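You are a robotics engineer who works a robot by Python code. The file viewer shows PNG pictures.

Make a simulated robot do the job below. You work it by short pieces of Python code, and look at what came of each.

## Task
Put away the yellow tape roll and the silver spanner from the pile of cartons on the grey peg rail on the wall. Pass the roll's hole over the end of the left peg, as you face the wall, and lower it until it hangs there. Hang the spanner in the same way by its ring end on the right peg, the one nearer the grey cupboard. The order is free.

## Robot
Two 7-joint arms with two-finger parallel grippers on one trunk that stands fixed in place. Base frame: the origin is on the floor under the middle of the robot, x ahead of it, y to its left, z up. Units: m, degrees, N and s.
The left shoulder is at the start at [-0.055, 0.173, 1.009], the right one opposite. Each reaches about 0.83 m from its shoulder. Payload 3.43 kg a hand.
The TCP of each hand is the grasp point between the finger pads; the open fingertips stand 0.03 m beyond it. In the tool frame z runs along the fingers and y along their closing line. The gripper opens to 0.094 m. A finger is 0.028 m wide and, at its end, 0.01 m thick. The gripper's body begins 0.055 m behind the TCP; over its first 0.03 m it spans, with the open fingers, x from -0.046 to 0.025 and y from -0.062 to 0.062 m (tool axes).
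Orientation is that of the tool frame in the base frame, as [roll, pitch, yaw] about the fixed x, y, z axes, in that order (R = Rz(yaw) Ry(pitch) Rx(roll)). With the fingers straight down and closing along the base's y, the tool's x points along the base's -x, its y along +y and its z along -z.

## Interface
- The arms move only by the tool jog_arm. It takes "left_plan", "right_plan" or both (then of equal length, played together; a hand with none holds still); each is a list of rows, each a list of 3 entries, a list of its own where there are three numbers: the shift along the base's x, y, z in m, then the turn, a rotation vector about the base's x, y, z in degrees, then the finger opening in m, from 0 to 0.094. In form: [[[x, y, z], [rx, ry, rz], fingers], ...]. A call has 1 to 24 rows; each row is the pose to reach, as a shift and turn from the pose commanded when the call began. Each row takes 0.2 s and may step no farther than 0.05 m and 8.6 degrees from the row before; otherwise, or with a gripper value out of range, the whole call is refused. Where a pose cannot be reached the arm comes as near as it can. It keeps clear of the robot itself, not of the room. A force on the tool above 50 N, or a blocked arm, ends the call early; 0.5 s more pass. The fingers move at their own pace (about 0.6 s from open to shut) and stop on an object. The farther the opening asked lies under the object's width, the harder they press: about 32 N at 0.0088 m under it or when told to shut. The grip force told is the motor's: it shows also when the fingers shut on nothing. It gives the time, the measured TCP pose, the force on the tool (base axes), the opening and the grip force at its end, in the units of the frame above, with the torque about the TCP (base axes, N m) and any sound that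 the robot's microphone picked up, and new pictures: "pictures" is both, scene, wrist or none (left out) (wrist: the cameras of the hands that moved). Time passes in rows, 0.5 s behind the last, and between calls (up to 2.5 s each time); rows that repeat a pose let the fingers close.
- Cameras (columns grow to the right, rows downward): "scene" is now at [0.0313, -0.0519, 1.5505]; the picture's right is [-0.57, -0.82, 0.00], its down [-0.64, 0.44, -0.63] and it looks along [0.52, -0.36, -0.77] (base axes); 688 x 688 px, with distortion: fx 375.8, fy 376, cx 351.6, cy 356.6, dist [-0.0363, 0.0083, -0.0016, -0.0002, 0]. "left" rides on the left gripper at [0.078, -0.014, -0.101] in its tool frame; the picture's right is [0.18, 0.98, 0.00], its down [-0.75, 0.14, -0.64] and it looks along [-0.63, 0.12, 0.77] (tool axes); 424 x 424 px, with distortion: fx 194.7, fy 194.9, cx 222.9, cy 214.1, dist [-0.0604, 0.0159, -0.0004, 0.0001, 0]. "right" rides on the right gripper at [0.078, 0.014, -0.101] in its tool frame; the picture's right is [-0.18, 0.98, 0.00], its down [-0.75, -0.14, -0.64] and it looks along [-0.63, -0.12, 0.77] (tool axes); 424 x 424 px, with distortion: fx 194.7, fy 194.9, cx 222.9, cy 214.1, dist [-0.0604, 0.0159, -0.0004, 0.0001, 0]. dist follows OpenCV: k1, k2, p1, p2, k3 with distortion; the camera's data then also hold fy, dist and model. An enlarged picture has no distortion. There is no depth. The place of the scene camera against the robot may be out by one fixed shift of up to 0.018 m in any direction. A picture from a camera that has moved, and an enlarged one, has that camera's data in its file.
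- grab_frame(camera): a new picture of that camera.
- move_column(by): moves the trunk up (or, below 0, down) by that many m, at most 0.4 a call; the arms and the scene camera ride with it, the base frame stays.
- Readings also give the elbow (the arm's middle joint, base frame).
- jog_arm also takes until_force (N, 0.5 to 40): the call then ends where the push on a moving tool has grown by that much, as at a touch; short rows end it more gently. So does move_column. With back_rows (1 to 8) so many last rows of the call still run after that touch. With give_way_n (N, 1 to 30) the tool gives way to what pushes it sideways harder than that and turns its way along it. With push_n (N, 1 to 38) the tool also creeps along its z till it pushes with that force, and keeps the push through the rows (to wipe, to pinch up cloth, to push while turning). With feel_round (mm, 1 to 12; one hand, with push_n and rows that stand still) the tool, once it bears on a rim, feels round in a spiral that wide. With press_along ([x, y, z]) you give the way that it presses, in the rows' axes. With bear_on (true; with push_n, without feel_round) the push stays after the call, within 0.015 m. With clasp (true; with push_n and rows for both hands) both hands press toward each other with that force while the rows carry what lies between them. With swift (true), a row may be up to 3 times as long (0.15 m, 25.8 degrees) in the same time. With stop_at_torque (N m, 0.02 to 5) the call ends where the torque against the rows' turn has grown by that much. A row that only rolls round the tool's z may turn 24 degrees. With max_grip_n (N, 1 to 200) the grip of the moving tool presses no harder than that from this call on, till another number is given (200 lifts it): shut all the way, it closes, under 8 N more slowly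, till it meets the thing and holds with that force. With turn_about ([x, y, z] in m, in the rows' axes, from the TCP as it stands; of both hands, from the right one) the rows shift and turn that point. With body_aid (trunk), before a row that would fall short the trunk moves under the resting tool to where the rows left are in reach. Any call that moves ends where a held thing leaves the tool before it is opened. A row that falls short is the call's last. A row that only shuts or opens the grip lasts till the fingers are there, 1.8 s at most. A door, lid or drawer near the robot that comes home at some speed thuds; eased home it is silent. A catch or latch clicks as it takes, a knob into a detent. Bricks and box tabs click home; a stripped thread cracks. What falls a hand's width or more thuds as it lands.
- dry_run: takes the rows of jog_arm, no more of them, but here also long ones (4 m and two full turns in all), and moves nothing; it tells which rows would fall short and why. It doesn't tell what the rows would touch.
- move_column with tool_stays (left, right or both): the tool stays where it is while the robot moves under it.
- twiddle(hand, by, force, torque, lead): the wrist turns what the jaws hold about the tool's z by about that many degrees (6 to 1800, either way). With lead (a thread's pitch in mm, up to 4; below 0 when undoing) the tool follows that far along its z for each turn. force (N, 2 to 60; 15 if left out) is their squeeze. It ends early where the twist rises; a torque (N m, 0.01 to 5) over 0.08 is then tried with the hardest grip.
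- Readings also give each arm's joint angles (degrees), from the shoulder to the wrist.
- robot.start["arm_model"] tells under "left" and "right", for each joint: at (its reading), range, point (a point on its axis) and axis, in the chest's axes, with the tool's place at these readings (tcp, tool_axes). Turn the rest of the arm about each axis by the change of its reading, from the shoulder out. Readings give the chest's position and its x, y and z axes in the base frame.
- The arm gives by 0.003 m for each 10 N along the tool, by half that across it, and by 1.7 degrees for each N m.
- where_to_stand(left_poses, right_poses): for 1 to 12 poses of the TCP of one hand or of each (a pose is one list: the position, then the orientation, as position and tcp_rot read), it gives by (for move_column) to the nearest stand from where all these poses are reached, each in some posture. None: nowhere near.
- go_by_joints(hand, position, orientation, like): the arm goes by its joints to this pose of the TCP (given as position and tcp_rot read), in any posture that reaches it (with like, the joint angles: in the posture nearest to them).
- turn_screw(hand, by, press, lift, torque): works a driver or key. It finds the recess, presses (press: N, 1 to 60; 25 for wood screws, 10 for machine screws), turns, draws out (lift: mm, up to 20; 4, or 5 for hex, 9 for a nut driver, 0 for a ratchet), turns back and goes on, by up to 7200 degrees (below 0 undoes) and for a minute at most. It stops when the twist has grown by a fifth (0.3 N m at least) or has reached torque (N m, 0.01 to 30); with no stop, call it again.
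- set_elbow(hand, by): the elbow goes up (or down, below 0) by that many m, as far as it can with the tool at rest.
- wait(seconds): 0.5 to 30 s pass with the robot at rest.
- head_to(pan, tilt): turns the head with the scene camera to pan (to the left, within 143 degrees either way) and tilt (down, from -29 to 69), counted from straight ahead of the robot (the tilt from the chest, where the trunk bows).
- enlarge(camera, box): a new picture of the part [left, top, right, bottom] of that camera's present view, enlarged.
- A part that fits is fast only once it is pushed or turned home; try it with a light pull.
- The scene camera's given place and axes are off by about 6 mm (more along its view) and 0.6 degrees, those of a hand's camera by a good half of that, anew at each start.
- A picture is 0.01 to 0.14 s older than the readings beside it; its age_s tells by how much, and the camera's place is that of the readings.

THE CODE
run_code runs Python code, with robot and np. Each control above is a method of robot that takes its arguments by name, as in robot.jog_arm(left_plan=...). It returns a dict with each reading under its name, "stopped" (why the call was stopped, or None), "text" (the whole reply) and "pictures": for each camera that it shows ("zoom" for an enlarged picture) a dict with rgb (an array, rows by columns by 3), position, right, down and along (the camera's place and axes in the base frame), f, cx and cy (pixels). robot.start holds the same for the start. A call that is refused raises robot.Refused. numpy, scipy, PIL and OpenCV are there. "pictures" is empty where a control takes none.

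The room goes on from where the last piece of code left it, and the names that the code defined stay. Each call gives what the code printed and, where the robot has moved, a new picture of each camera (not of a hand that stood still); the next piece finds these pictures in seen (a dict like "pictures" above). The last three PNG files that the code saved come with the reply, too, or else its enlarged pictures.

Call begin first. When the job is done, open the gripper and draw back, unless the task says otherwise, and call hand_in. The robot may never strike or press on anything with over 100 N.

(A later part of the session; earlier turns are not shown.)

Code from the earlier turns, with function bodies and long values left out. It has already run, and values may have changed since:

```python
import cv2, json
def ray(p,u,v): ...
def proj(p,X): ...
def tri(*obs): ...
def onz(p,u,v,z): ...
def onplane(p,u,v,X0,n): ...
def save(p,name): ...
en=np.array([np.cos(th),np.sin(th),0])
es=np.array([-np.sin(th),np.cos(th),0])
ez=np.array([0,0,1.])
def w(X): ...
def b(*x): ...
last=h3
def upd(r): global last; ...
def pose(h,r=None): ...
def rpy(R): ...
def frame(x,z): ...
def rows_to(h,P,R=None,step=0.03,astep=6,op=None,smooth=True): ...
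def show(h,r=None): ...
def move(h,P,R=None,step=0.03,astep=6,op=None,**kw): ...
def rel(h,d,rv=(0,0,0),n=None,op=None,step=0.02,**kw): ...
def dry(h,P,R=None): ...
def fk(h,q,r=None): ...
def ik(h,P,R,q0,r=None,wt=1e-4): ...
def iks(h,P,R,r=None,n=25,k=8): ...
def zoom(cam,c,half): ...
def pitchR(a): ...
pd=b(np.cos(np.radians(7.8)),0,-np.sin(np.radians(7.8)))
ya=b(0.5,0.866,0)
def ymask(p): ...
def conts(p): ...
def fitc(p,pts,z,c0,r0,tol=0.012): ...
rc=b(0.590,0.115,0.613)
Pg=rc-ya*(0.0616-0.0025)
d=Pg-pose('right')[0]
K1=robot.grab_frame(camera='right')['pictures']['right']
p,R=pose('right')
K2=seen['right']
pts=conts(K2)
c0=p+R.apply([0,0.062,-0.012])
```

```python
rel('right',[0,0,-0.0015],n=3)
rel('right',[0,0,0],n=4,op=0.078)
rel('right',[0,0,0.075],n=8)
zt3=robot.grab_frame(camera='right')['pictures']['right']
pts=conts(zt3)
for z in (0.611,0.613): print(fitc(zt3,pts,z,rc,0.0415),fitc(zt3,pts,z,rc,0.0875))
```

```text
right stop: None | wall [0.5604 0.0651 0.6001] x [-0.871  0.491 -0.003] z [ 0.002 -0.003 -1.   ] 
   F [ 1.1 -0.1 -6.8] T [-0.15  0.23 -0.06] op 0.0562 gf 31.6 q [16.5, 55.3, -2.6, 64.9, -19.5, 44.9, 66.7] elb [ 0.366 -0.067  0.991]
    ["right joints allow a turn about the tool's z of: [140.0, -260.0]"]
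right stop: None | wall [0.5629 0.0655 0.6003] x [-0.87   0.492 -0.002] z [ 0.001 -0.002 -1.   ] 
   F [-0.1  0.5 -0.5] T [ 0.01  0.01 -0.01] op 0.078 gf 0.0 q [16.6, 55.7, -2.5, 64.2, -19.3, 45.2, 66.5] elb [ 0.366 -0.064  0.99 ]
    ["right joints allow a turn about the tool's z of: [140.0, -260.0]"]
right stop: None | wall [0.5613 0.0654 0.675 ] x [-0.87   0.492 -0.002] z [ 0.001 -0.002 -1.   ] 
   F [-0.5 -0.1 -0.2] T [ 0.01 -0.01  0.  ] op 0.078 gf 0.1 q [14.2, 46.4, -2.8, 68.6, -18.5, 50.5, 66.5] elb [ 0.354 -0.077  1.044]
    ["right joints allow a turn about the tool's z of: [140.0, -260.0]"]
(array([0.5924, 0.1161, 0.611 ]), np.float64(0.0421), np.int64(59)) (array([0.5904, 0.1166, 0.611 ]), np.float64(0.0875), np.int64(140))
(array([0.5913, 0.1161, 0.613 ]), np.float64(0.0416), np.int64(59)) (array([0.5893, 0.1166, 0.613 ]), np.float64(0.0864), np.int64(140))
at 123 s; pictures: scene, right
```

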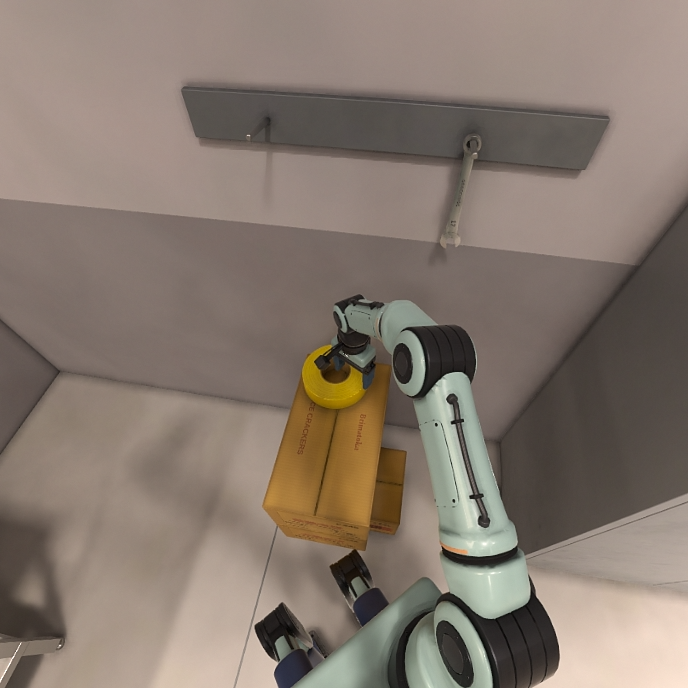

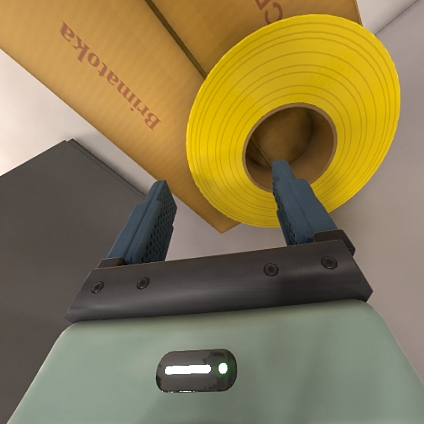

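```python
Rr=frame(-es,-ez)
rc=b(0.591,0.116,0.612)
Pg=rc-en*0.0625;Pg[2]=0.69
d=dry('right',Pg,Rr)
if 'every row' in d['text']:
    move('right',Pg,Rr,step=0.01,astep=6,op=0.08)
    move('right',Pg-[0,0,0.03],Rr,step=0.008)
    zt3=robot.grab_frame(camera='right')['pictures']['right']
    pts=conts(zt3);p,R=pose('right')
    for z in (0.611,0.613):
        a=fitc(zt3,pts,z,rc,0.0415);o=fitc(zt3,pts,z,rc,0.0875);print(a,o,R.inv().apply(b(a[0])-p))
def rollR(a): # fingers at the wall, a degrees below level, camera on the right
    a=np.radians(a);return frame(-es,en*np.cos(a)-ez*np.sin(a))
for dz in (0,0.08):
    hi=dict(last);hi['chest position']=np.array(last['chest position'])+[0.021*dz/0.08,0,dz]
    q=np.array(last['right_joint angles'])
    for P,a in [(b(.48,.12,.8),90),(b(.48,.15,.9),60),(b(.51,.2,1.0),30),(b(.56,.25,1.1),8),(b(.68,.25,1.07),8)]:
        q,e=ik('right',P,rollR(a),q,hi);print(dz,a,q.round(),round(e,4),w(fk('right',q,hi)[2][3]).round(2))
```

```text
every row is in reach
right stop: None | wall [0.5278 0.1133 0.6896] x [-0.002 -1.    -0.003] z [ 0.002  0.003 -1.   ] 
   F [-0.8 -0.2 -0.2] T [-0.01  0.    0.01] op 0.0804 gf 0.1 q [21.2, 46.8, 20.7, 71.6, -40.7, 55.9, -34.3] elb [ 0.361 -0.088  1.039]
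    ["right joints allow a turn about the tool's z of: [260.0, -150.0]"]
right stop: None | wall [0.5294 0.1181 0.6602] x [-0.002 -1.     0.005] z [ 0.002 -0.005 -1.   ] 
   F [-0.4  0.1  0.3] T [-0.04  0.02 -0.02] op 0.0804 gf 0.0 q [20.7, 50.7, 19.5, 69.2, -41.6, 54.3, -34.0] elb [ 0.368 -0.081  1.018]
    ["right joints allow a turn about the tool's z of: [260.0, -150.0]"]
(array([0.5953, 0.1218, 0.611 ]), np.float64(0.0427), np.int64(52)) (array([0.5938, 0.1193, 0.611 ]), np.float64(0.0878), np.int64(109)) [-0.004  -0.0658  0.0493]
(array([0.5942, 0.1207, 0.613 ]), np.float64(0.0421), np.int64(52)) (array([0.5928, 0.1183, 0.613 ]), np.float64(0.0866), np.int64(109)) [-0.0029 -0.0647  0.0473]
0 90 [ 19.  32.  26.  83. -38.  63. -29.] 0.0 [ 0.33 -0.11  1.12]
0 60 [  6.  20.  24.  95. -66.  61.  -2.] 0.0 [ 0.27 -0.11  1.17]
0 30 [ -6.  23.  21.  89. -96.  72.  12.] 0.0 [ 0.26 -0.08  1.17]
0 8 [ -14.   32.   15.   69. -115.   74.    8.] 0.0 [ 0.26 -0.03  1.15]
0 8 [  -6.   50.   15.   34. -113.   57.   -7.] 0.0 [0.3  0.01 1.06]
0.08 90 [ 20.  36.  20.  91. -41.  50. -26.] 0.0 [ 0.35 -0.09  1.18]
0.08 60 [  5.  23.  18. 105. -76.  51.  11.] 0.0 [ 0.3  -0.09  1.24]
0.08 30 [  -7.   25.   15.  101. -102.   69.   28.] 0.0 [ 0.28 -0.06  1.24]
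0.08 8 [ -13.   32.   10.   84. -119.   76.   24.] 0.0 [ 0.28 -0.02  1.23]
0.08 8 [  -4.   45.    8.   58. -120.   59.   16.] 0.0 [0.32 0.   1.16]
at 128 s; pictures: scene, right
```

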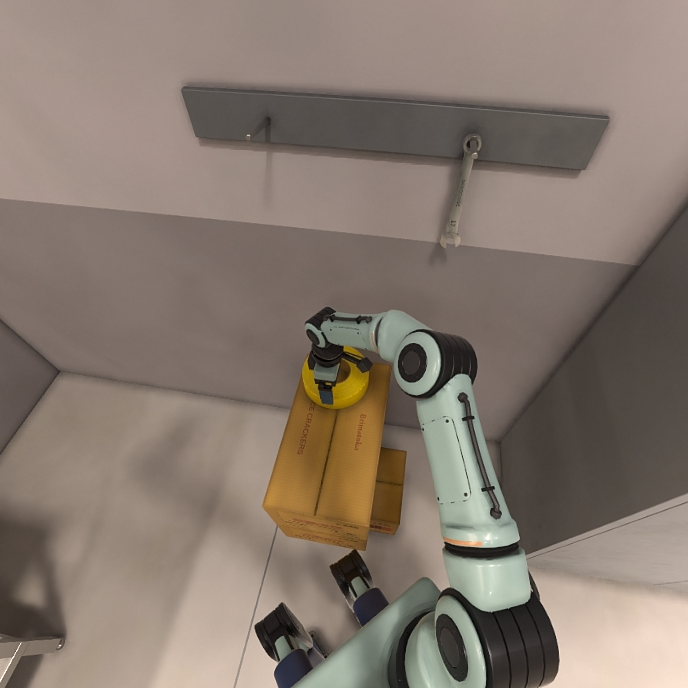

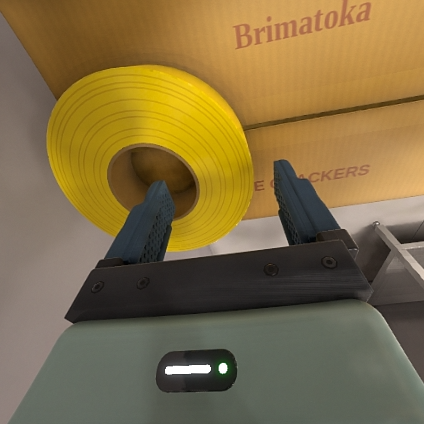

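```python
r=rel('right',[0,0,0.6005-pose('right')[0][2]],n=14,until_force=4)
if not r['stopped']:
    rel('right',[0,0,0],n=2,op=0.066)
    rel('right',[0,0,0],n=6,op=0.0)
    K1=robot.grab_frame(camera='right')['pictures']['right'];save(K1,'k1.png')
    if 0.045<last['right_opening']<0.06:
        rel('right',[0,0,0.02],n=8)
        upd(robot.wait(seconds=1.5));show('right')
```

```text
right stop: None | wall [0.5278 0.1191 0.5991] x [-0.002 -1.     0.007] z [ 0.003 -0.007 -1.   ] 
   F [-0.3 -0.3  0.3] T [-0.01 -0.01  0.01] op 0.0804 gf 0.1 q [20.6, 58.3, 17.2, 65.3, -43.1, 50.0, -33.9] elb [ 0.369 -0.067  0.979]
    ["right joints allow a turn about the tool's z of: [250.0, -150.0]"]
right stop: None | wall [0.5279 0.1191 0.5991] x [-0.002 -1.     0.007] z [ 0.003 -0.007 -1.   ] 
   F [ 0.4  0.4 -0.1] T [-0.04  0.01  0.02] op 0.0662 gf 0.1 q [20.6, 58.3, 17.2, 65.3, -43.1, 50.0, -33.9] elb [ 0.369 -0.067  0.979]
    ["right joints allow a turn about the tool's z of: [250.0, -150.0]"]
right stop: None | wall [0.5278 0.1191 0.5991] x [ 0.    -1.     0.007] z [ 0.003 -0.007 -1.   ] 
   F [ 0.1  0.4 -0.6] T [-0.01  0.02 -0.02] op 0.0565 gf 31.7 q [20.6, 58.3, 17.2, 65.3, -43.1, 50.0, -34.0] elb [ 0.369 -0.067  0.979]
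    ["right joints allow a turn about the tool's z of: [250.0, -150.0]"]
right stop: None | wall [0.5291 0.1184 0.6214] x [ 0.    -1.     0.005] z [ 0.    -0.005 -1.   ] 
   F [-0.4 -0.1 -7.9] T [0.   0.51 0.03] op 0.0565 gf 32.1 q [20.4, 55.5, 17.7, 66.7, -42.2, 51.5, -34.2] elb [ 0.368 -0.072  0.993]
    ["right joints allow a turn about the tool's z of: [250.0, -150.0]"]
right stop: None | wall [0.5295 0.1181 0.6214] x [ 0.    -1.     0.005] z [ 0.    -0.005 -1.   ] 
   F [ 0.1  0.3 -9.1] T [0.02 0.58 0.  ] op 0.0565 gf 32.1 q [20.4, 55.5, 17.7, 66.7, -42.2, 51.5, -34.3] elb [ 0.368 -0.072  0.993]
at 138 s; pictures: scene, right, k1.png
```

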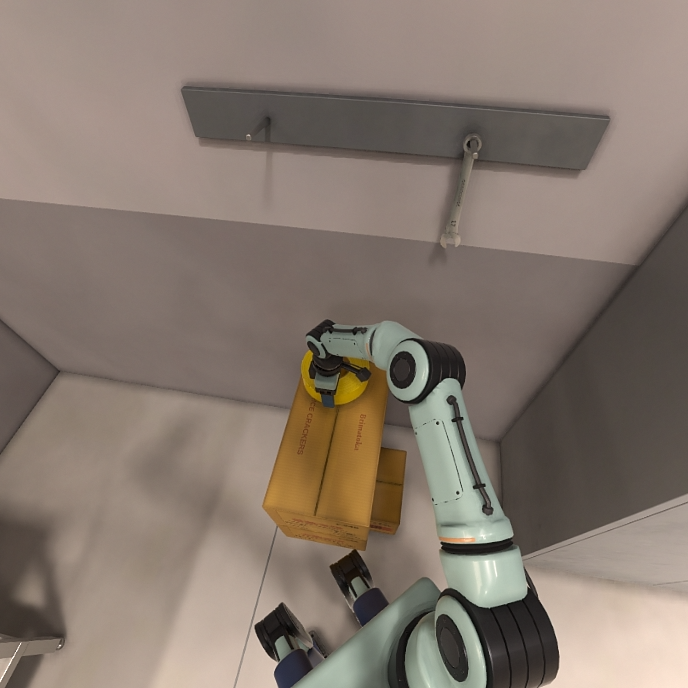

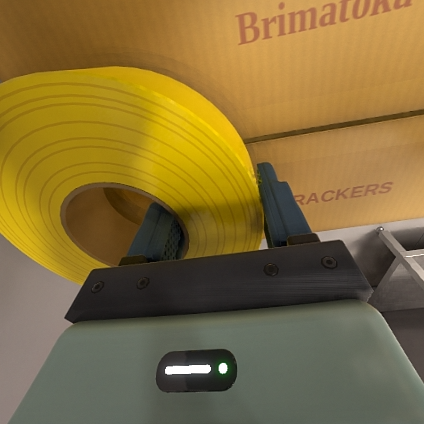

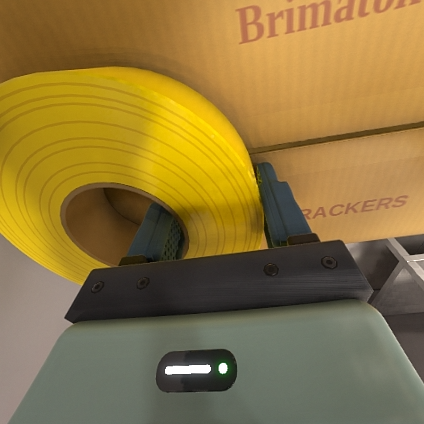

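```python
def ok(r): return (not r['stopped']) and 0.05<r['right_opening']<0.06
r=move('right',b(0.50,0.118,0.69),rollR(90),step=0.008)
if ok(r): r=move('right',b(0.48,0.14,0.80),rollR(60),step=0.008,astep=2)
if ok(r):
    r=upd(robot.move_column(by=0.08));show('right');print(last['chest position'],last['trunk travel left (down, up)'])
upd(robot.head_to(pan=-28,tilt=35));
```

```text
right stop: None | wall [0.4996 0.1187 0.6898] x [ 0.    -1.    -0.003] z [-0.003  0.003 -1.   ] 
   F [-0.4 -0.4 -8.2] T [0.   0.55 0.05] op 0.0565 gf 31.8 q [20.5, 43.8, 21.3, 79.0, -42.3, 53.2, -29.4] elb [ 0.356 -0.092  1.051]
    ["right joints allow a turn about the tool's z of: [260.0, -150.0]"]
right stop: None | wall [0.4794 0.1381 0.7998] x [ 0.    -1.     0.002] z [ 0.502 -0.002 -0.865] 
   F [-0.1 -0.1 -8.9] T [-0.05  0.55  0.02] op 0.0565 gf 32.2 q [-1.3, 25.8, 7.4, 102.2, -74.2, 46.7, 10.4] elb [ 0.286 -0.087  1.152]
    ["right joints allow a turn about the tool's z of: [270.0, -180.0]"]
right stop: None | wall [0.4792 0.1384 0.8795] x [-0.005 -1.     0.003] z [ 0.5   -0.006 -0.866] 
   F [ 0.8 -0.  -8.6] T [0.05 0.54 0.01] op 0.0565 gf 32.3 q [-9.3, 25.8, -4.2, 107.6, -72.5, 41.6, 12.6] elb [ 0.278 -0.066  1.247]
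[-0.086, -0.0007, 1.0125] [-0.286, 0.05]
at 148 s; pictures: scene, right, left
```

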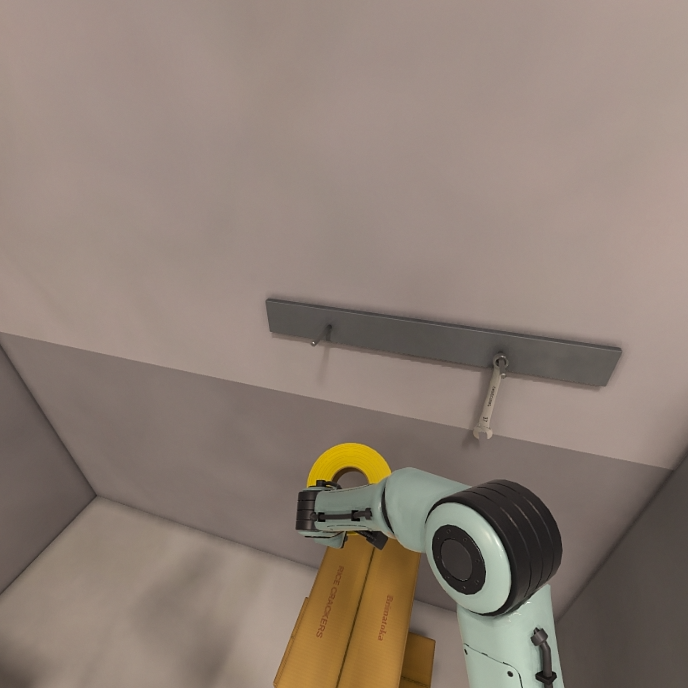

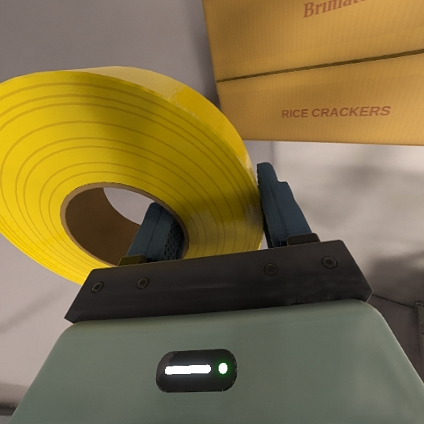

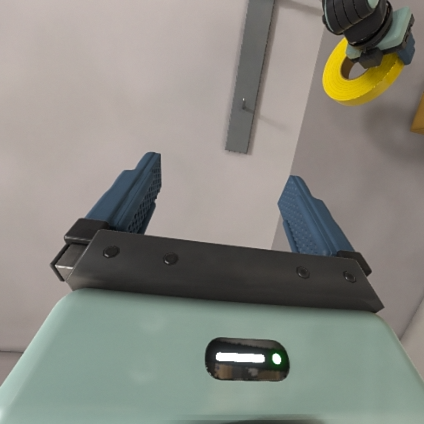

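```python
tL=b(0.641,0.249,1.173);upv=np.cross(pd,es);print(w(upv))
Ppre=tL-0.077*pd-0.074*upv
for P,a in [(b(.50,.19,.99),32),(Ppre,7.8)]:
    d=dry('right',P,rollR(a))
    if 'every row' not in d['text']: break
    r=move('right',P,rollR(a),step=0.008,astep=2)
    if not ok(r): break
c=b(0.62,0.25,1.165)
za=zoom('left',c,50);zb=zoom('scene',c,75)
```

```text
[ 0.1357 -0.      0.9907]
every row is in reach
right stop: None | wall [0.5004 0.1906 0.9902] x [ 0.005 -1.     0.   ] z [ 0.85   0.004 -0.527] 
   F [-0.1  0.3 -8.8] T [ 0.02  0.38 -0.03] op 0.0565 gf 31.8 q [-23.3, 26.1, -7.8, 104.4, -96.2, 59.4, 30.9] elb [ 0.246 -0.046  1.265]
    ["right joints allow a turn about the tool's z of: [140.0, -200.0]"]
every row is in reach
right stop: None | wall [0.5529 0.2482 1.1107] x [ 0.002 -1.    -0.002] z [ 0.99   0.002 -0.139] 
   F [ 0.4 -0.1 -8.9] T [-0.01  0.18  0.  ] op 0.0565 gf 32.0 q [-27.8, 32.9, -11.8, 84.8, -109.7, 67.8, 26.8] elb [ 0.24  -0.011  1.247]
    ["right joints allow a turn about the tool's z of: [150.0, -200.0]"]
at 156 s; pictures: scene, right, 192_zoom.png, 194_zoom.png
```

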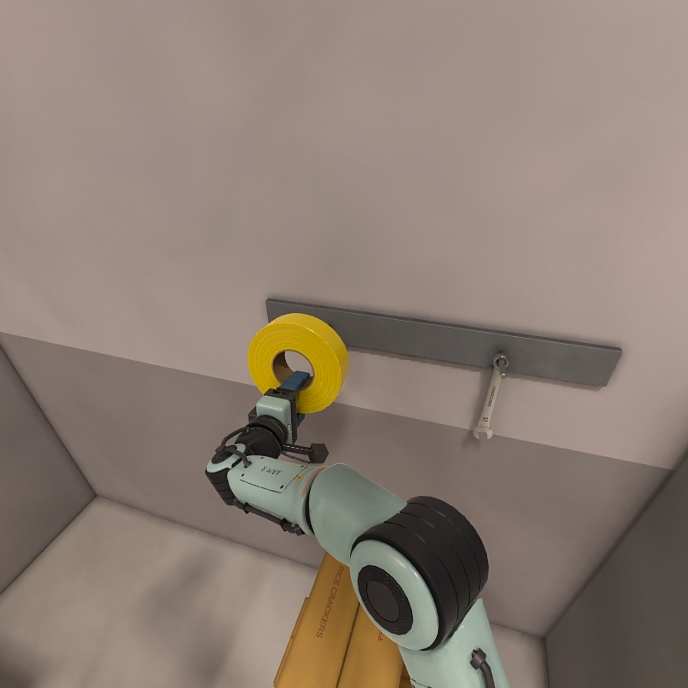

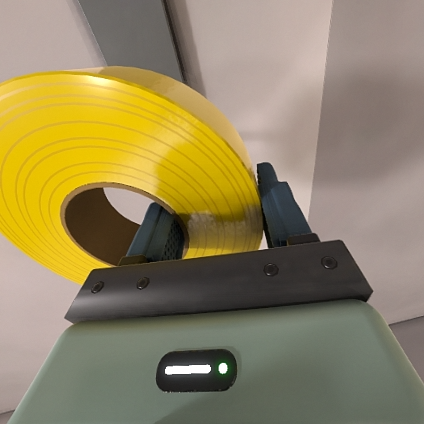

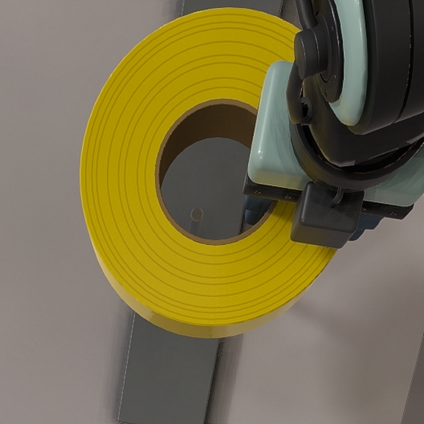

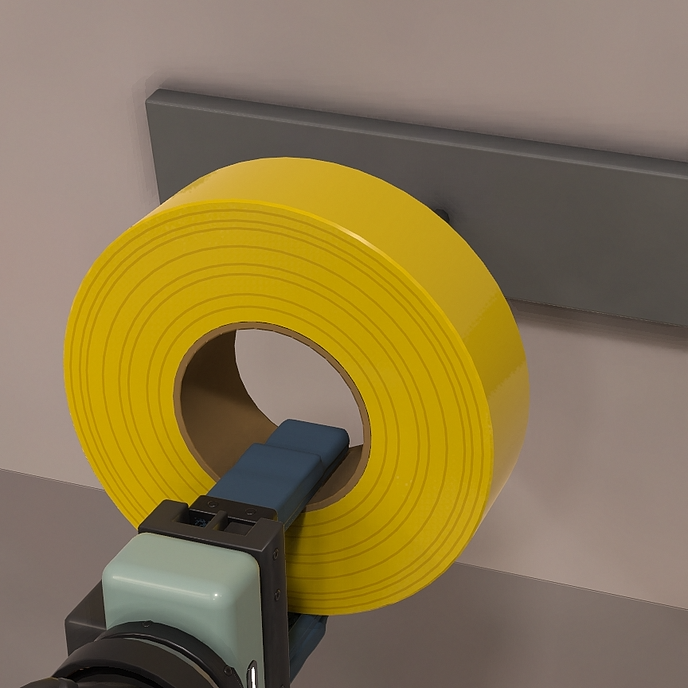

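```python
hc,e=tri((za,218,171),(zb,272,416));print('hole near face',w(hc),e)
print('tip seen from left',w(onplane(za,197,214,tL,en)))
t=(tL-hc)@pd;off=tL-hc-t*pd;print(t,'lateral',off@es,'up',off@upv)
r=rel('right',0.06*pd,step=0.004,until_force=4)
za=zoom('left',c,50);zb=zoom('scene',c,75)
```

```text
hole near face [0.5451 0.2476 1.1789] [0.003 0.003]
tip seen from left [0.641  0.2433 1.1724]
0.09580058697583381 lateral 0.001380303192159238 up 0.007118453765304325
right stop: None | wall [0.6133 0.2477 1.1016] x [ 0. -1.  0.] z [ 0.99   0.    -0.139] 
   F [-0.1 -0.1 -9.4] T [-0.01  0.22  0.  ] op 0.0565 gf 31.9 q [-21.7, 37.8, -13.0, 74.1, -109.5, 60.0, 23.7] elb [0.263 0.004 1.224]
    ["right joints allow a turn about the tool's z of: [150.0, -200.0]"]
at 160 s; pictures: scene, right, 198_zoom.png, 200_zoom.png
```

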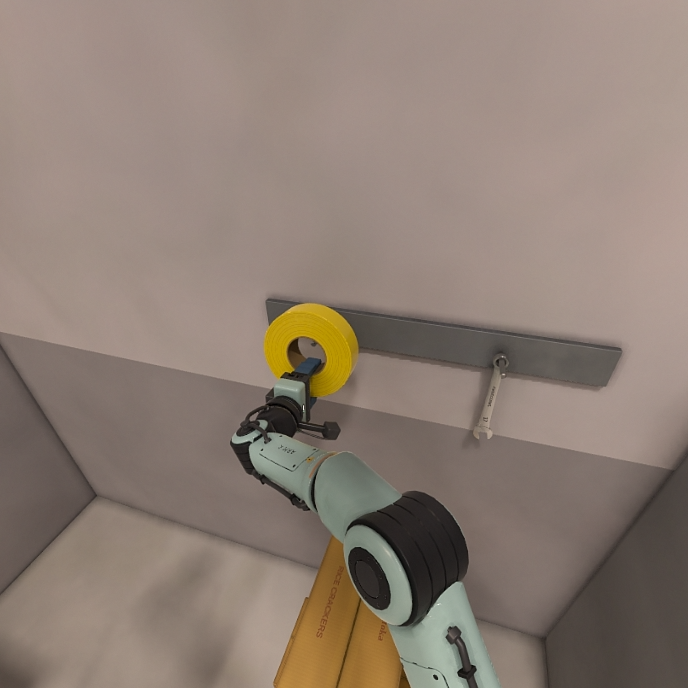

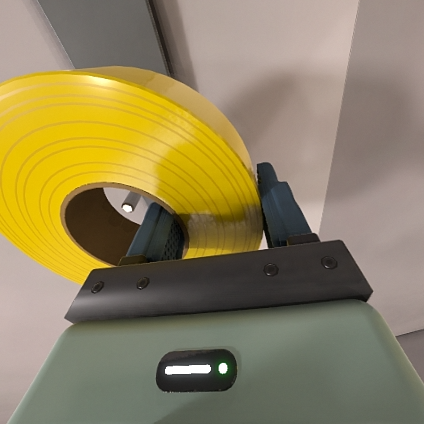

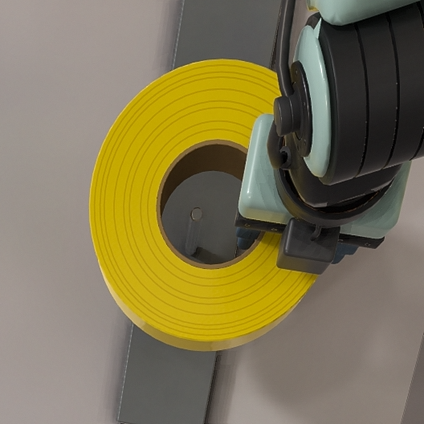

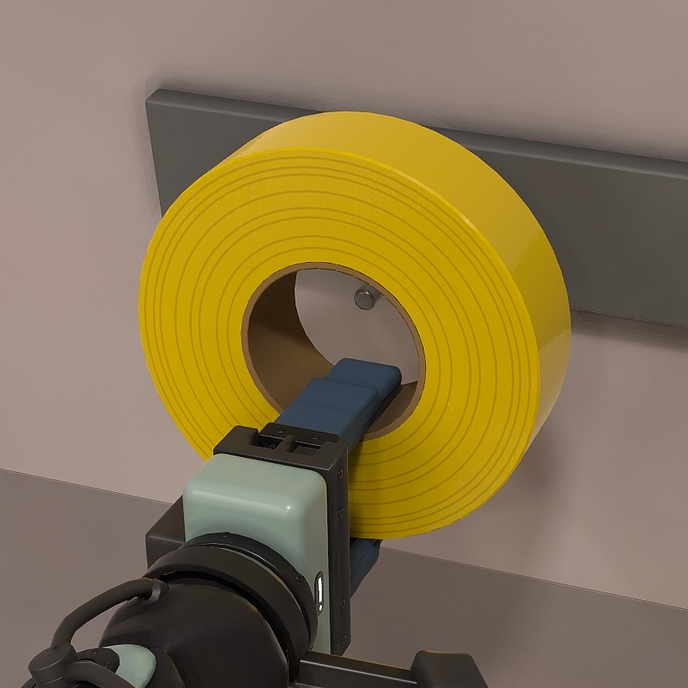

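```python
r=rel('right',0.064*pd-0.012*upv,step=0.004,until_force=4)
c=b(0.67,0.25,1.14)
za=zoom('left',c,50);zb=zoom('scene',c,75)
```

```text
right stop: None | wall [0.6741 0.2482 1.0809] x [ 0.003 -1.     0.   ] z [ 0.99   0.003 -0.139] 
   F [-0.1  0.  -8.4] T [-0.04  0.2  -0.02] op 0.0565 gf 31.9 q [-14.8, 45.7, -13.4, 59.7, -107.6, 52.3, 19.7] elb [0.291 0.021 1.181]
    ["right joints allow a turn about the tool's z of: [160.0, -190.0]"]
at 164 s; pictures: scene, right, 204_zoom.png, 206_zoom.png
```

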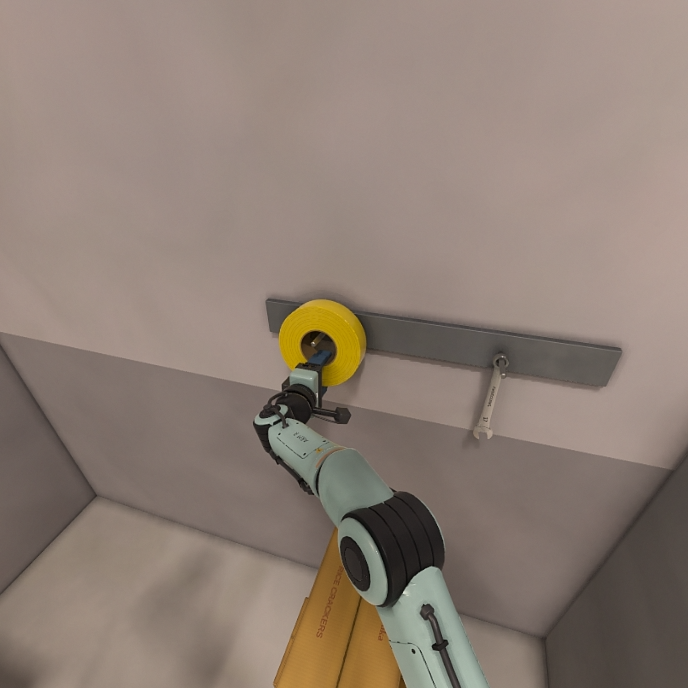

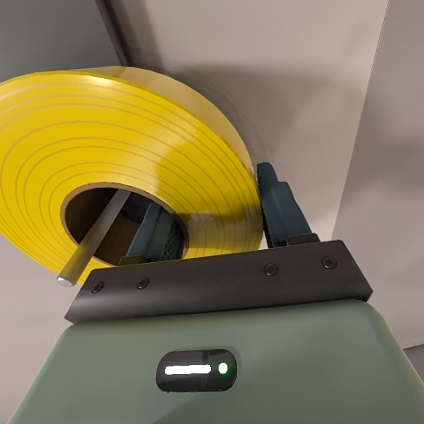

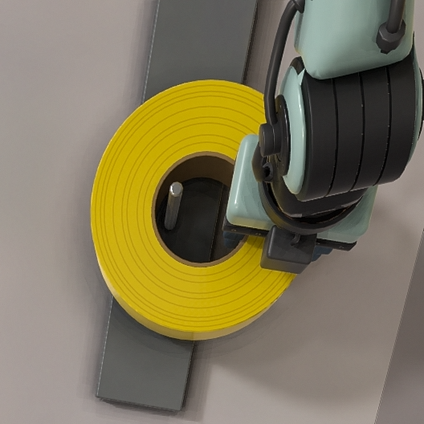

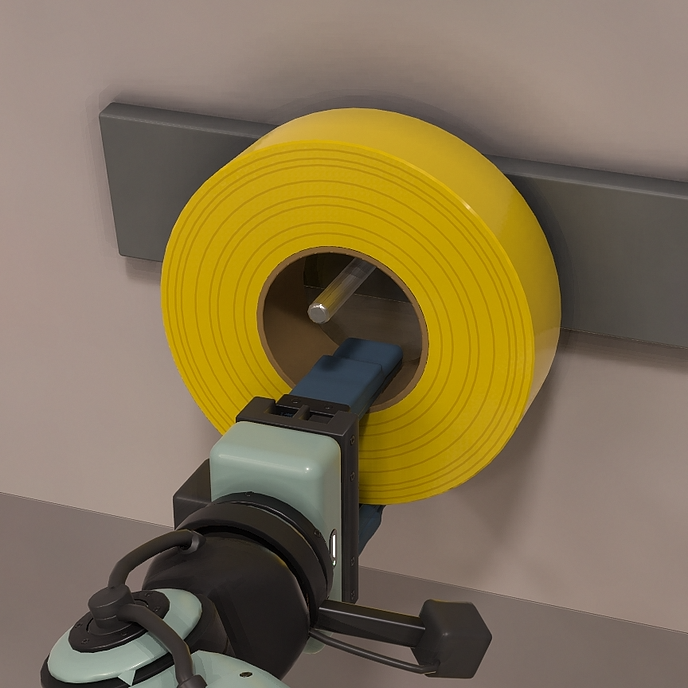

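```python
hc,e=tri((za,196,208),(zb,343,329));tt,e2=tri((za,176,188),(zb,318,313))
t=(tt-hc)@pd;off=tt-hc-t*pd;print(t,'lateral',off@es,'up',off@upv,e,e2)
r=rel('right',[0,0,-0.022],n=22,until_force=4)
upd(robot.wait(seconds=1.0));show('right')
za=zoom('left',c,50);zb=zoom('scene',c,75)
```

```text
-0.029717620787317916 lateral -0.001205485077531276 up 0.019478563363365762 [0.0008 0.0008] [0.0029 0.0029]
right stop: stopped in row 13 (right hand): the force on the tool changed by as much as was asked; the commanded pose now lies on the row's line, as far along as the tool got | wall [0.6736 0.2483 1.0721] x [ 0.002 -1.     0.002] z [ 0.991  0.001 -0.136] 
   F [ 0.6 -1.  -5.3] T [-0.01  0.1   0.04] op 0.0565 gf 32.3 q [-14.7, 46.3, -13.8, 60.4, -108.5, 52.4, 21.4] elb [0.288 0.021 1.177]
    ["right joints allow a turn about the tool's z of: [150.0, -190.0]", "stopped in row 13 (right hand): the force on the tool changed by as much as was asked; the commanded pose now lies on the row's line, as far along as the tool got"]
right stop: None | wall [0.6736 0.2484 1.0721] x [ 0.003 -1.     0.003] z [ 0.991  0.003 -0.137] 
   F [-0.1 -0.6 -6.9] T [-0.02  0.11  0.04] op 0.0565 gf 32.2 q [-14.7, 46.2, -13.8, 60.4, -108.5, 52.4, 21.4] elb [0.289 0.024 1.179]
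at 168 s; pictures: scene, right, 211_zoom.png, 213_zoom.png
```

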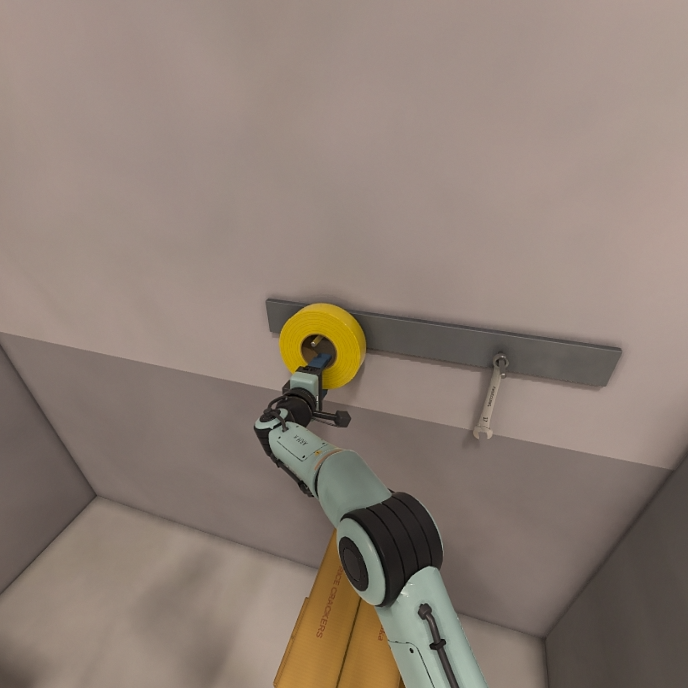

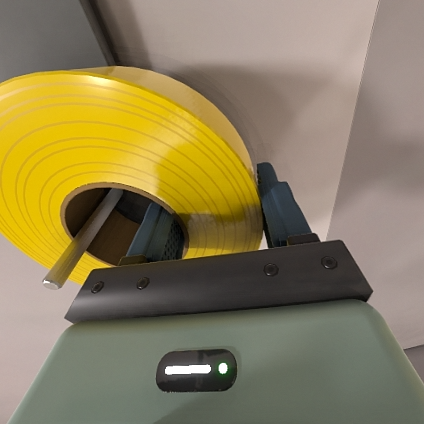

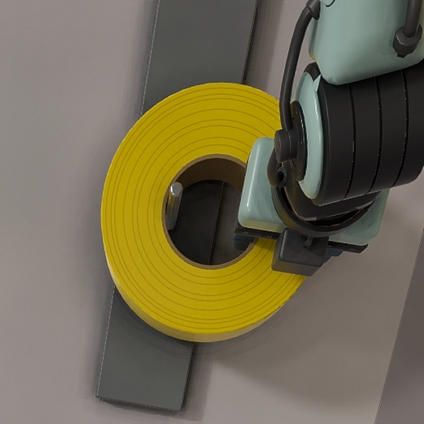

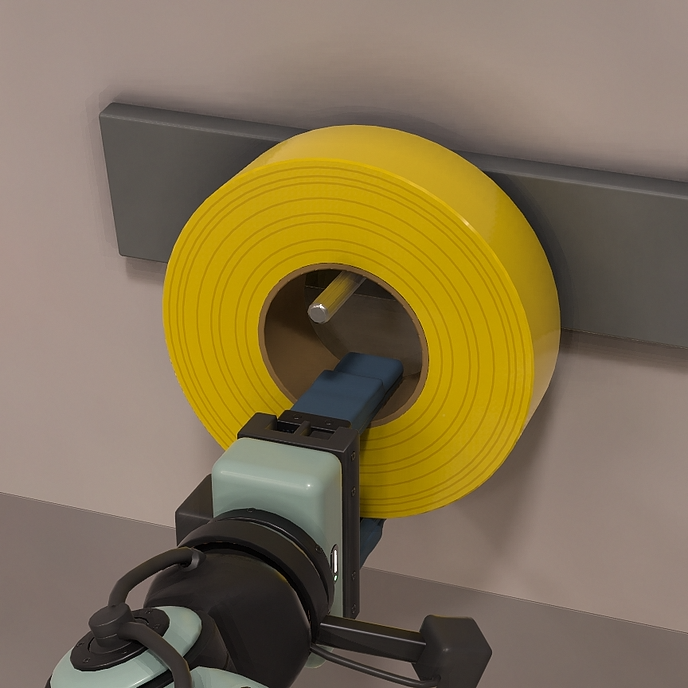

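```python
for i in range(4):
    rel('right',[0,0,-0.0007],n=2)
    upd(robot.wait(seconds=1.0));print(w(last['right_ft_force']),w(last['right_torque']))
    if last['right_ft_force'][2]>-2: break
```

```text
right stop: None | wall [0.674  0.2486 1.0719] x [ 0. -1.  0.] z [ 0.991  0.    -0.134] 
   F [-0.7  0.6 -5.7] T [-0.04 -0.02 -0.01] op 0.0565 gf 32.2 q [-14.6, 46.5, -13.8, 60.2, -108.6, 52.4, 21.6] elb [0.291 0.022 1.177]
    ["right joints allow a turn about the tool's z of: [150.0, -190.0]"]
[ 0.5672  0.2799 -5.6   ] [-0.0072 -0.0212 -0.02  ]
right stop: None | wall [0.6741 0.2485 1.0719] x [ 0.002 -1.     0.002] z [ 0.991  0.001 -0.134] 
   F [-0.8  0.2 -5.1] T [-0.03 -0.04 -0.01] op 0.0565 gf 32.1 q [-14.6, 46.5, -13.9, 60.2, -108.7, 52.4, 21.6] elb [0.291 0.022 1.177]
    ["right joints allow a turn about the tool's z of: [150.0, -190.0]"]
[-0.1436 -0.4235 -4.2   ] [ 0.021  -0.0355  0.04  ]
right stop: None | wall [0.6741 0.2483 1.0719] x [ 0.002 -1.    -0.   ] z [ 0.991  0.002 -0.132] 
   F [ 2.8  0.6 -1. ] T [-0.12  0.01  0.01] op 0.0565 gf 32.2 q [-14.6, 46.4, -13.9, 60.3, -108.8, 52.4, 21.6] elb [0.287 0.022 1.176]
    ["right joints allow a turn about the tool's z of: [150.0, -190.0]"]
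[ 2.6899  0.5516 -0.3   ] [-0.1416 -0.0275  0.06  ]
at 172 s; pictures: scene
```

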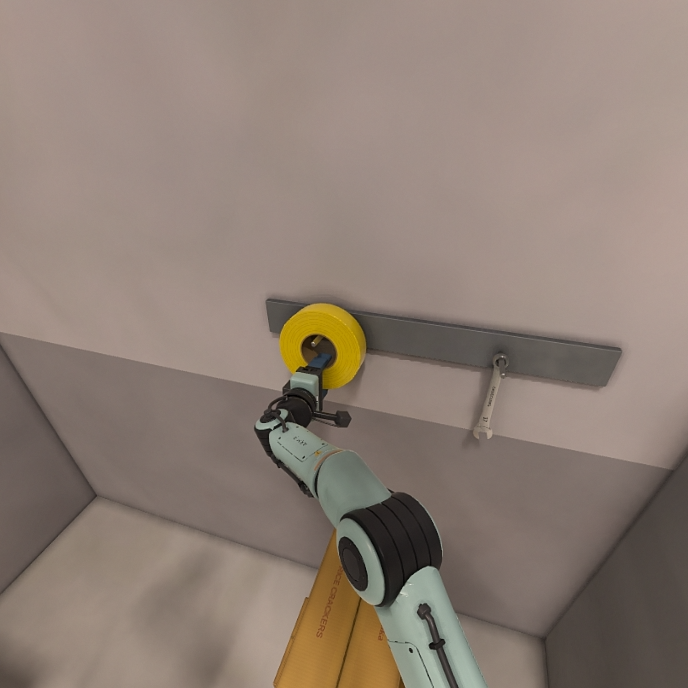

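```python
rel('right',[0,0,0],n=4,op=0.066)
rel('right',[0,0,0],n=4,op=0.080)
r=rel('right',-0.07*pd-0.002*upv,step=0.005,until_force=3)
za=zoom('left',c,50);zb=zoom('scene',c,75)
```

```text
right stop: None | wall [0.675  0.2483 1.0713] x [ 0.005 -1.    -0.   ] z [ 0.993  0.005 -0.12 ] 
   F [ 0.5 -0.5  0.2] T [ 0.01 -0.    0.04] op 0.0663 gf 0.1 q [-14.7, 46.6, -14.3, 60.5, -109.6, 52.4, 22.7] elb [0.288 0.022 1.179]
    ["right joints allow a turn about the tool's z of: [150.0, -190.0]"]
right stop: None | wall [0.6748 0.2483 1.0713] x [ 0.005 -1.    -0.   ] z [ 0.993  0.005 -0.12 ] 
   F [-0.4  0.1  0.9] T [ 0.02  0.02 -0.01] op 0.0803 gf 0.0 q [-14.7, 46.6, -14.3, 60.5, -109.6, 52.4, 22.7] elb [0.288 0.022 1.179]
    ["right joints allow a turn about the tool's z of: [150.0, -190.0]"]
right stop: None | wall [0.606  0.2474 1.0758] x [ 0.002 -1.    -0.003] z [ 0.991  0.002 -0.136] 
   F [-0.2  0.4 -0.2] T [ 0.04 -0.01 -0.02] op 0.0803 gf 0.1 q [-22.3, 39.2, -14.4, 77.6, -111.7, 60.9, 29.6] elb [0.259 0.01  1.215]
    ["right joints allow a turn about the tool's z of: [150.0, -200.0]"]
at 180 s; pictures: scene, right, 226_zoom.png, 228_zoom.png
```

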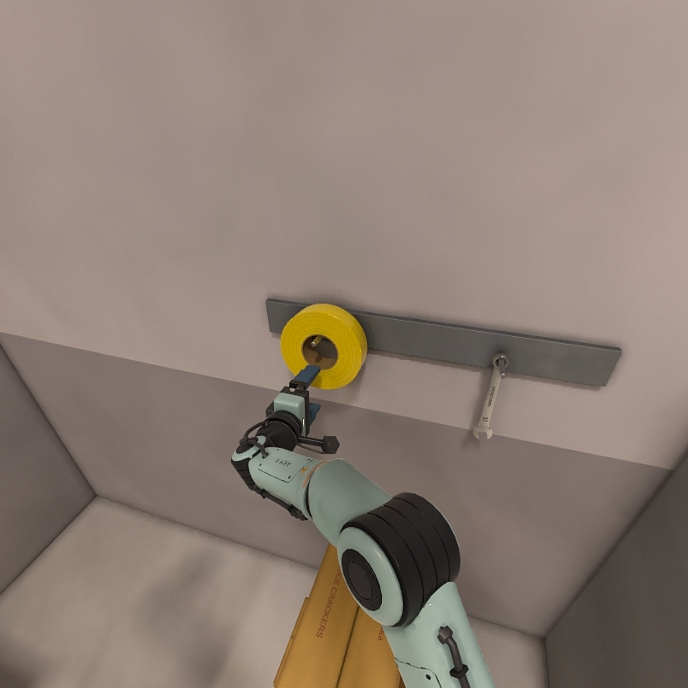

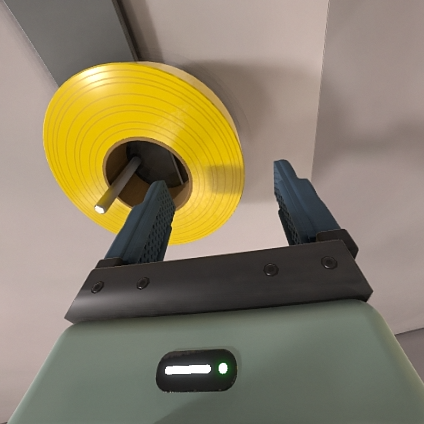

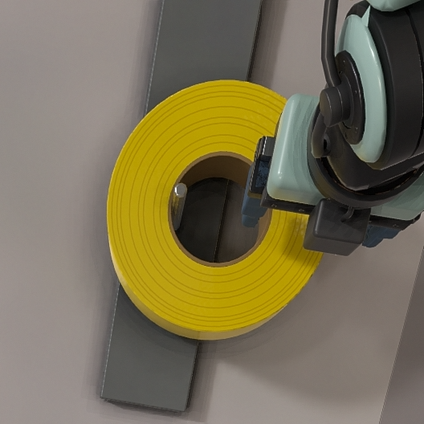

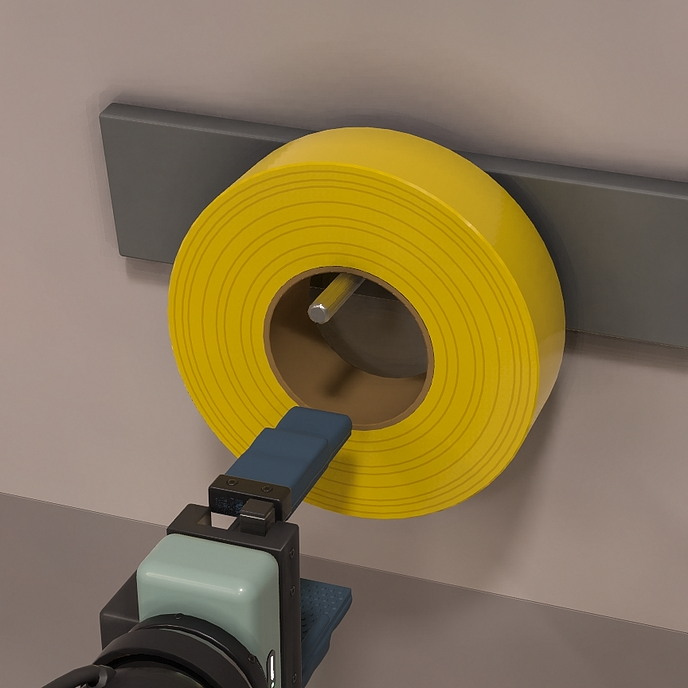

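```python
move('right',b(0.52,0.22,1.03),rollR(20),step=0.012,op=0.094)
move('right',b(0.42,0.12,0.95),rollR(55),step=0.015,astep=4)
upd(robot.wait(seconds=10));show('right')
upd(robot.head_to(pan=-34.5,tilt=50.6))
z1=zoom('scene',b(0.68,0.25,1.14),80);z2=zoom('scene',b(0.69,-0.105,1.08),80)
```

```text
right stop: None | wall [0.5204 0.2214 1.029 ] x [ 0.003 -1.     0.002] z [ 0.94   0.003 -0.34 ] 
   F [ 0.4  0.2 -0.1] T [-0.01 -0.01 -0.01] op 0.094 gf 0.0 q [-26.8, 30.8, -10.9, 97.3, -103.8, 65.0, 33.1] elb [ 0.242 -0.019  1.254]
    ["right joints allow a turn about the tool's z of: [140.0, -200.0]"]
right stop: None | wall [0.4186 0.1196 0.9489] x [-0.002 -1.     0.003] z [ 0.571 -0.004 -0.821] 
   F [-0.6  0.4 -1.1] T [-0.01  0.02  0.03] op 0.094 gf 0.1 q [-21.1, 12.8, -5.6, 119.9, -73.8, 50.6, 18.8] elb [ 0.232 -0.116  1.294]
    ["right joints allow a turn about the tool's z of: [150.0, -190.0]"]
right stop: None | wall [0.4187 0.1199 0.9492] x [-0.002 -1.     0.003] z [ 0.571 -0.004 -0.821] 
   F [-0.  -0.1  0.2] T [-0.02 -0.01 -0.03] op 0.094 gf 0.0 q [-21.2, 12.8, -5.6, 119.8, -73.7, 50.6, 18.7] elb [ 0.232 -0.116  1.294]
at 196 s; pictures: scene, right, 235_zoom.png, 237_zoom.png
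```

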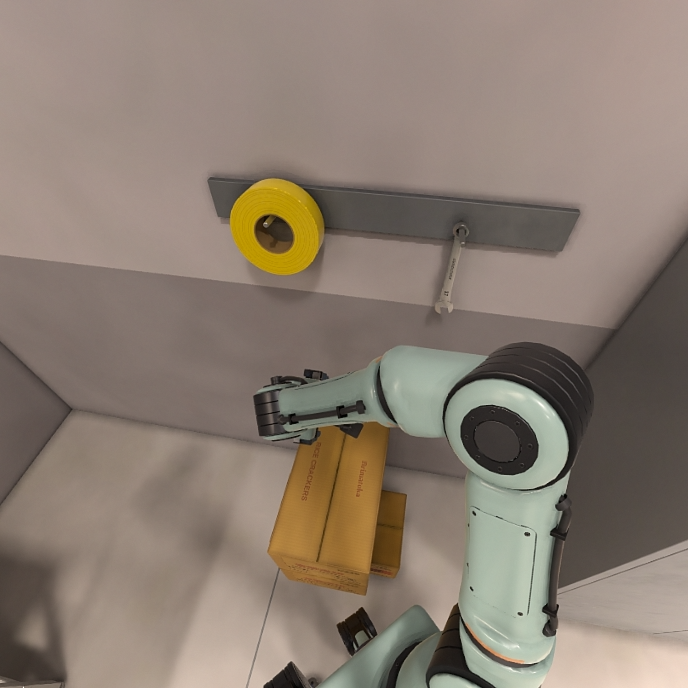

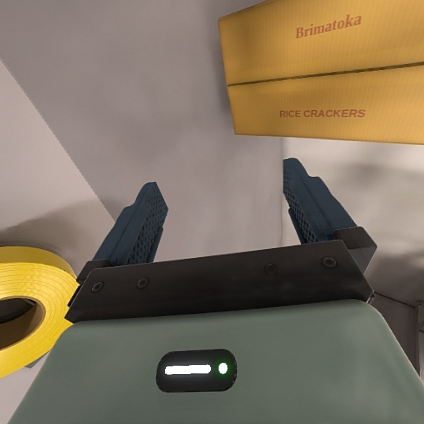

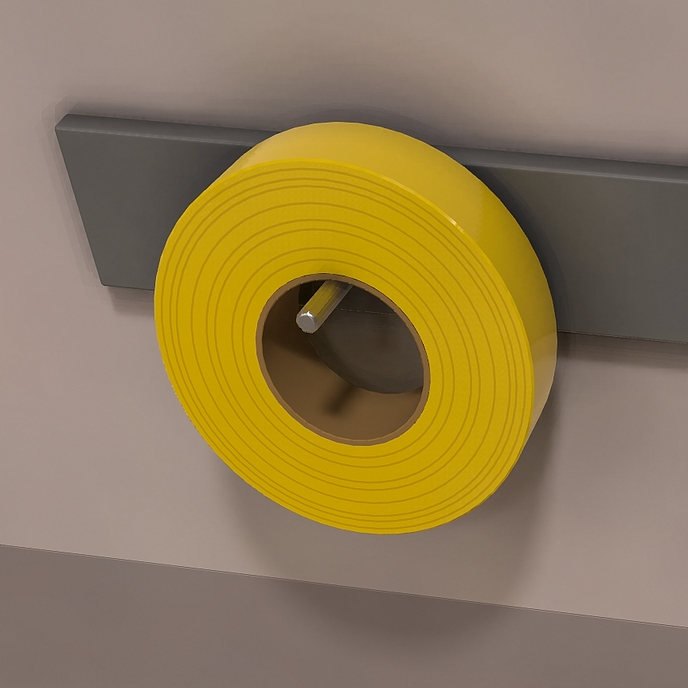

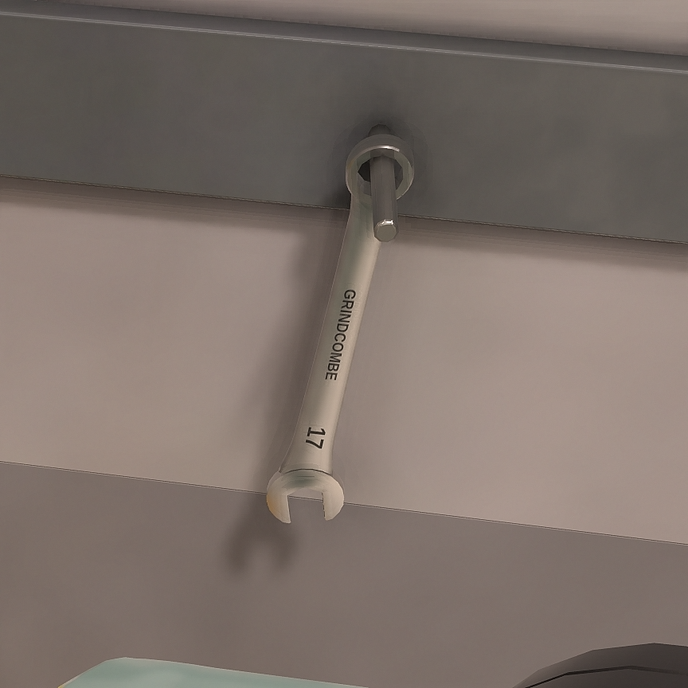

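```python
ref=None
for i in range(5):
    upd(robot.wait(seconds=0.7+0.17*i))
    a=zoom('scene',(277,228),80);s_=zoom('scene',(452,270),80)
    m=ymask(a);ys,xs=np.nonzero(m)
    g=cv2.cvtColor(s_['rgb'],cv2.COLOR_RGB2GRAY)
    if ref is None: ref=g[420:540,250:370].copy()
    mm=cv2.matchTemplate(g,ref,cv2.TM_CCOEFF_NORMED)
    print(round(xs.mean(),1),round(ys.mean(),1),cv2.minMaxLoc(mm)[3])
```

```text
349.4 340.0 (250, 420)
349.3 340.0 (250, 420)
349.3 340.1 (250, 420)
349.3 340.1 (250, 420)
349.3 340.1 (250, 420)
at 201 s; pictures: scene, 250_zoom.png, 252_zoom.png, 253_zoom.png
```

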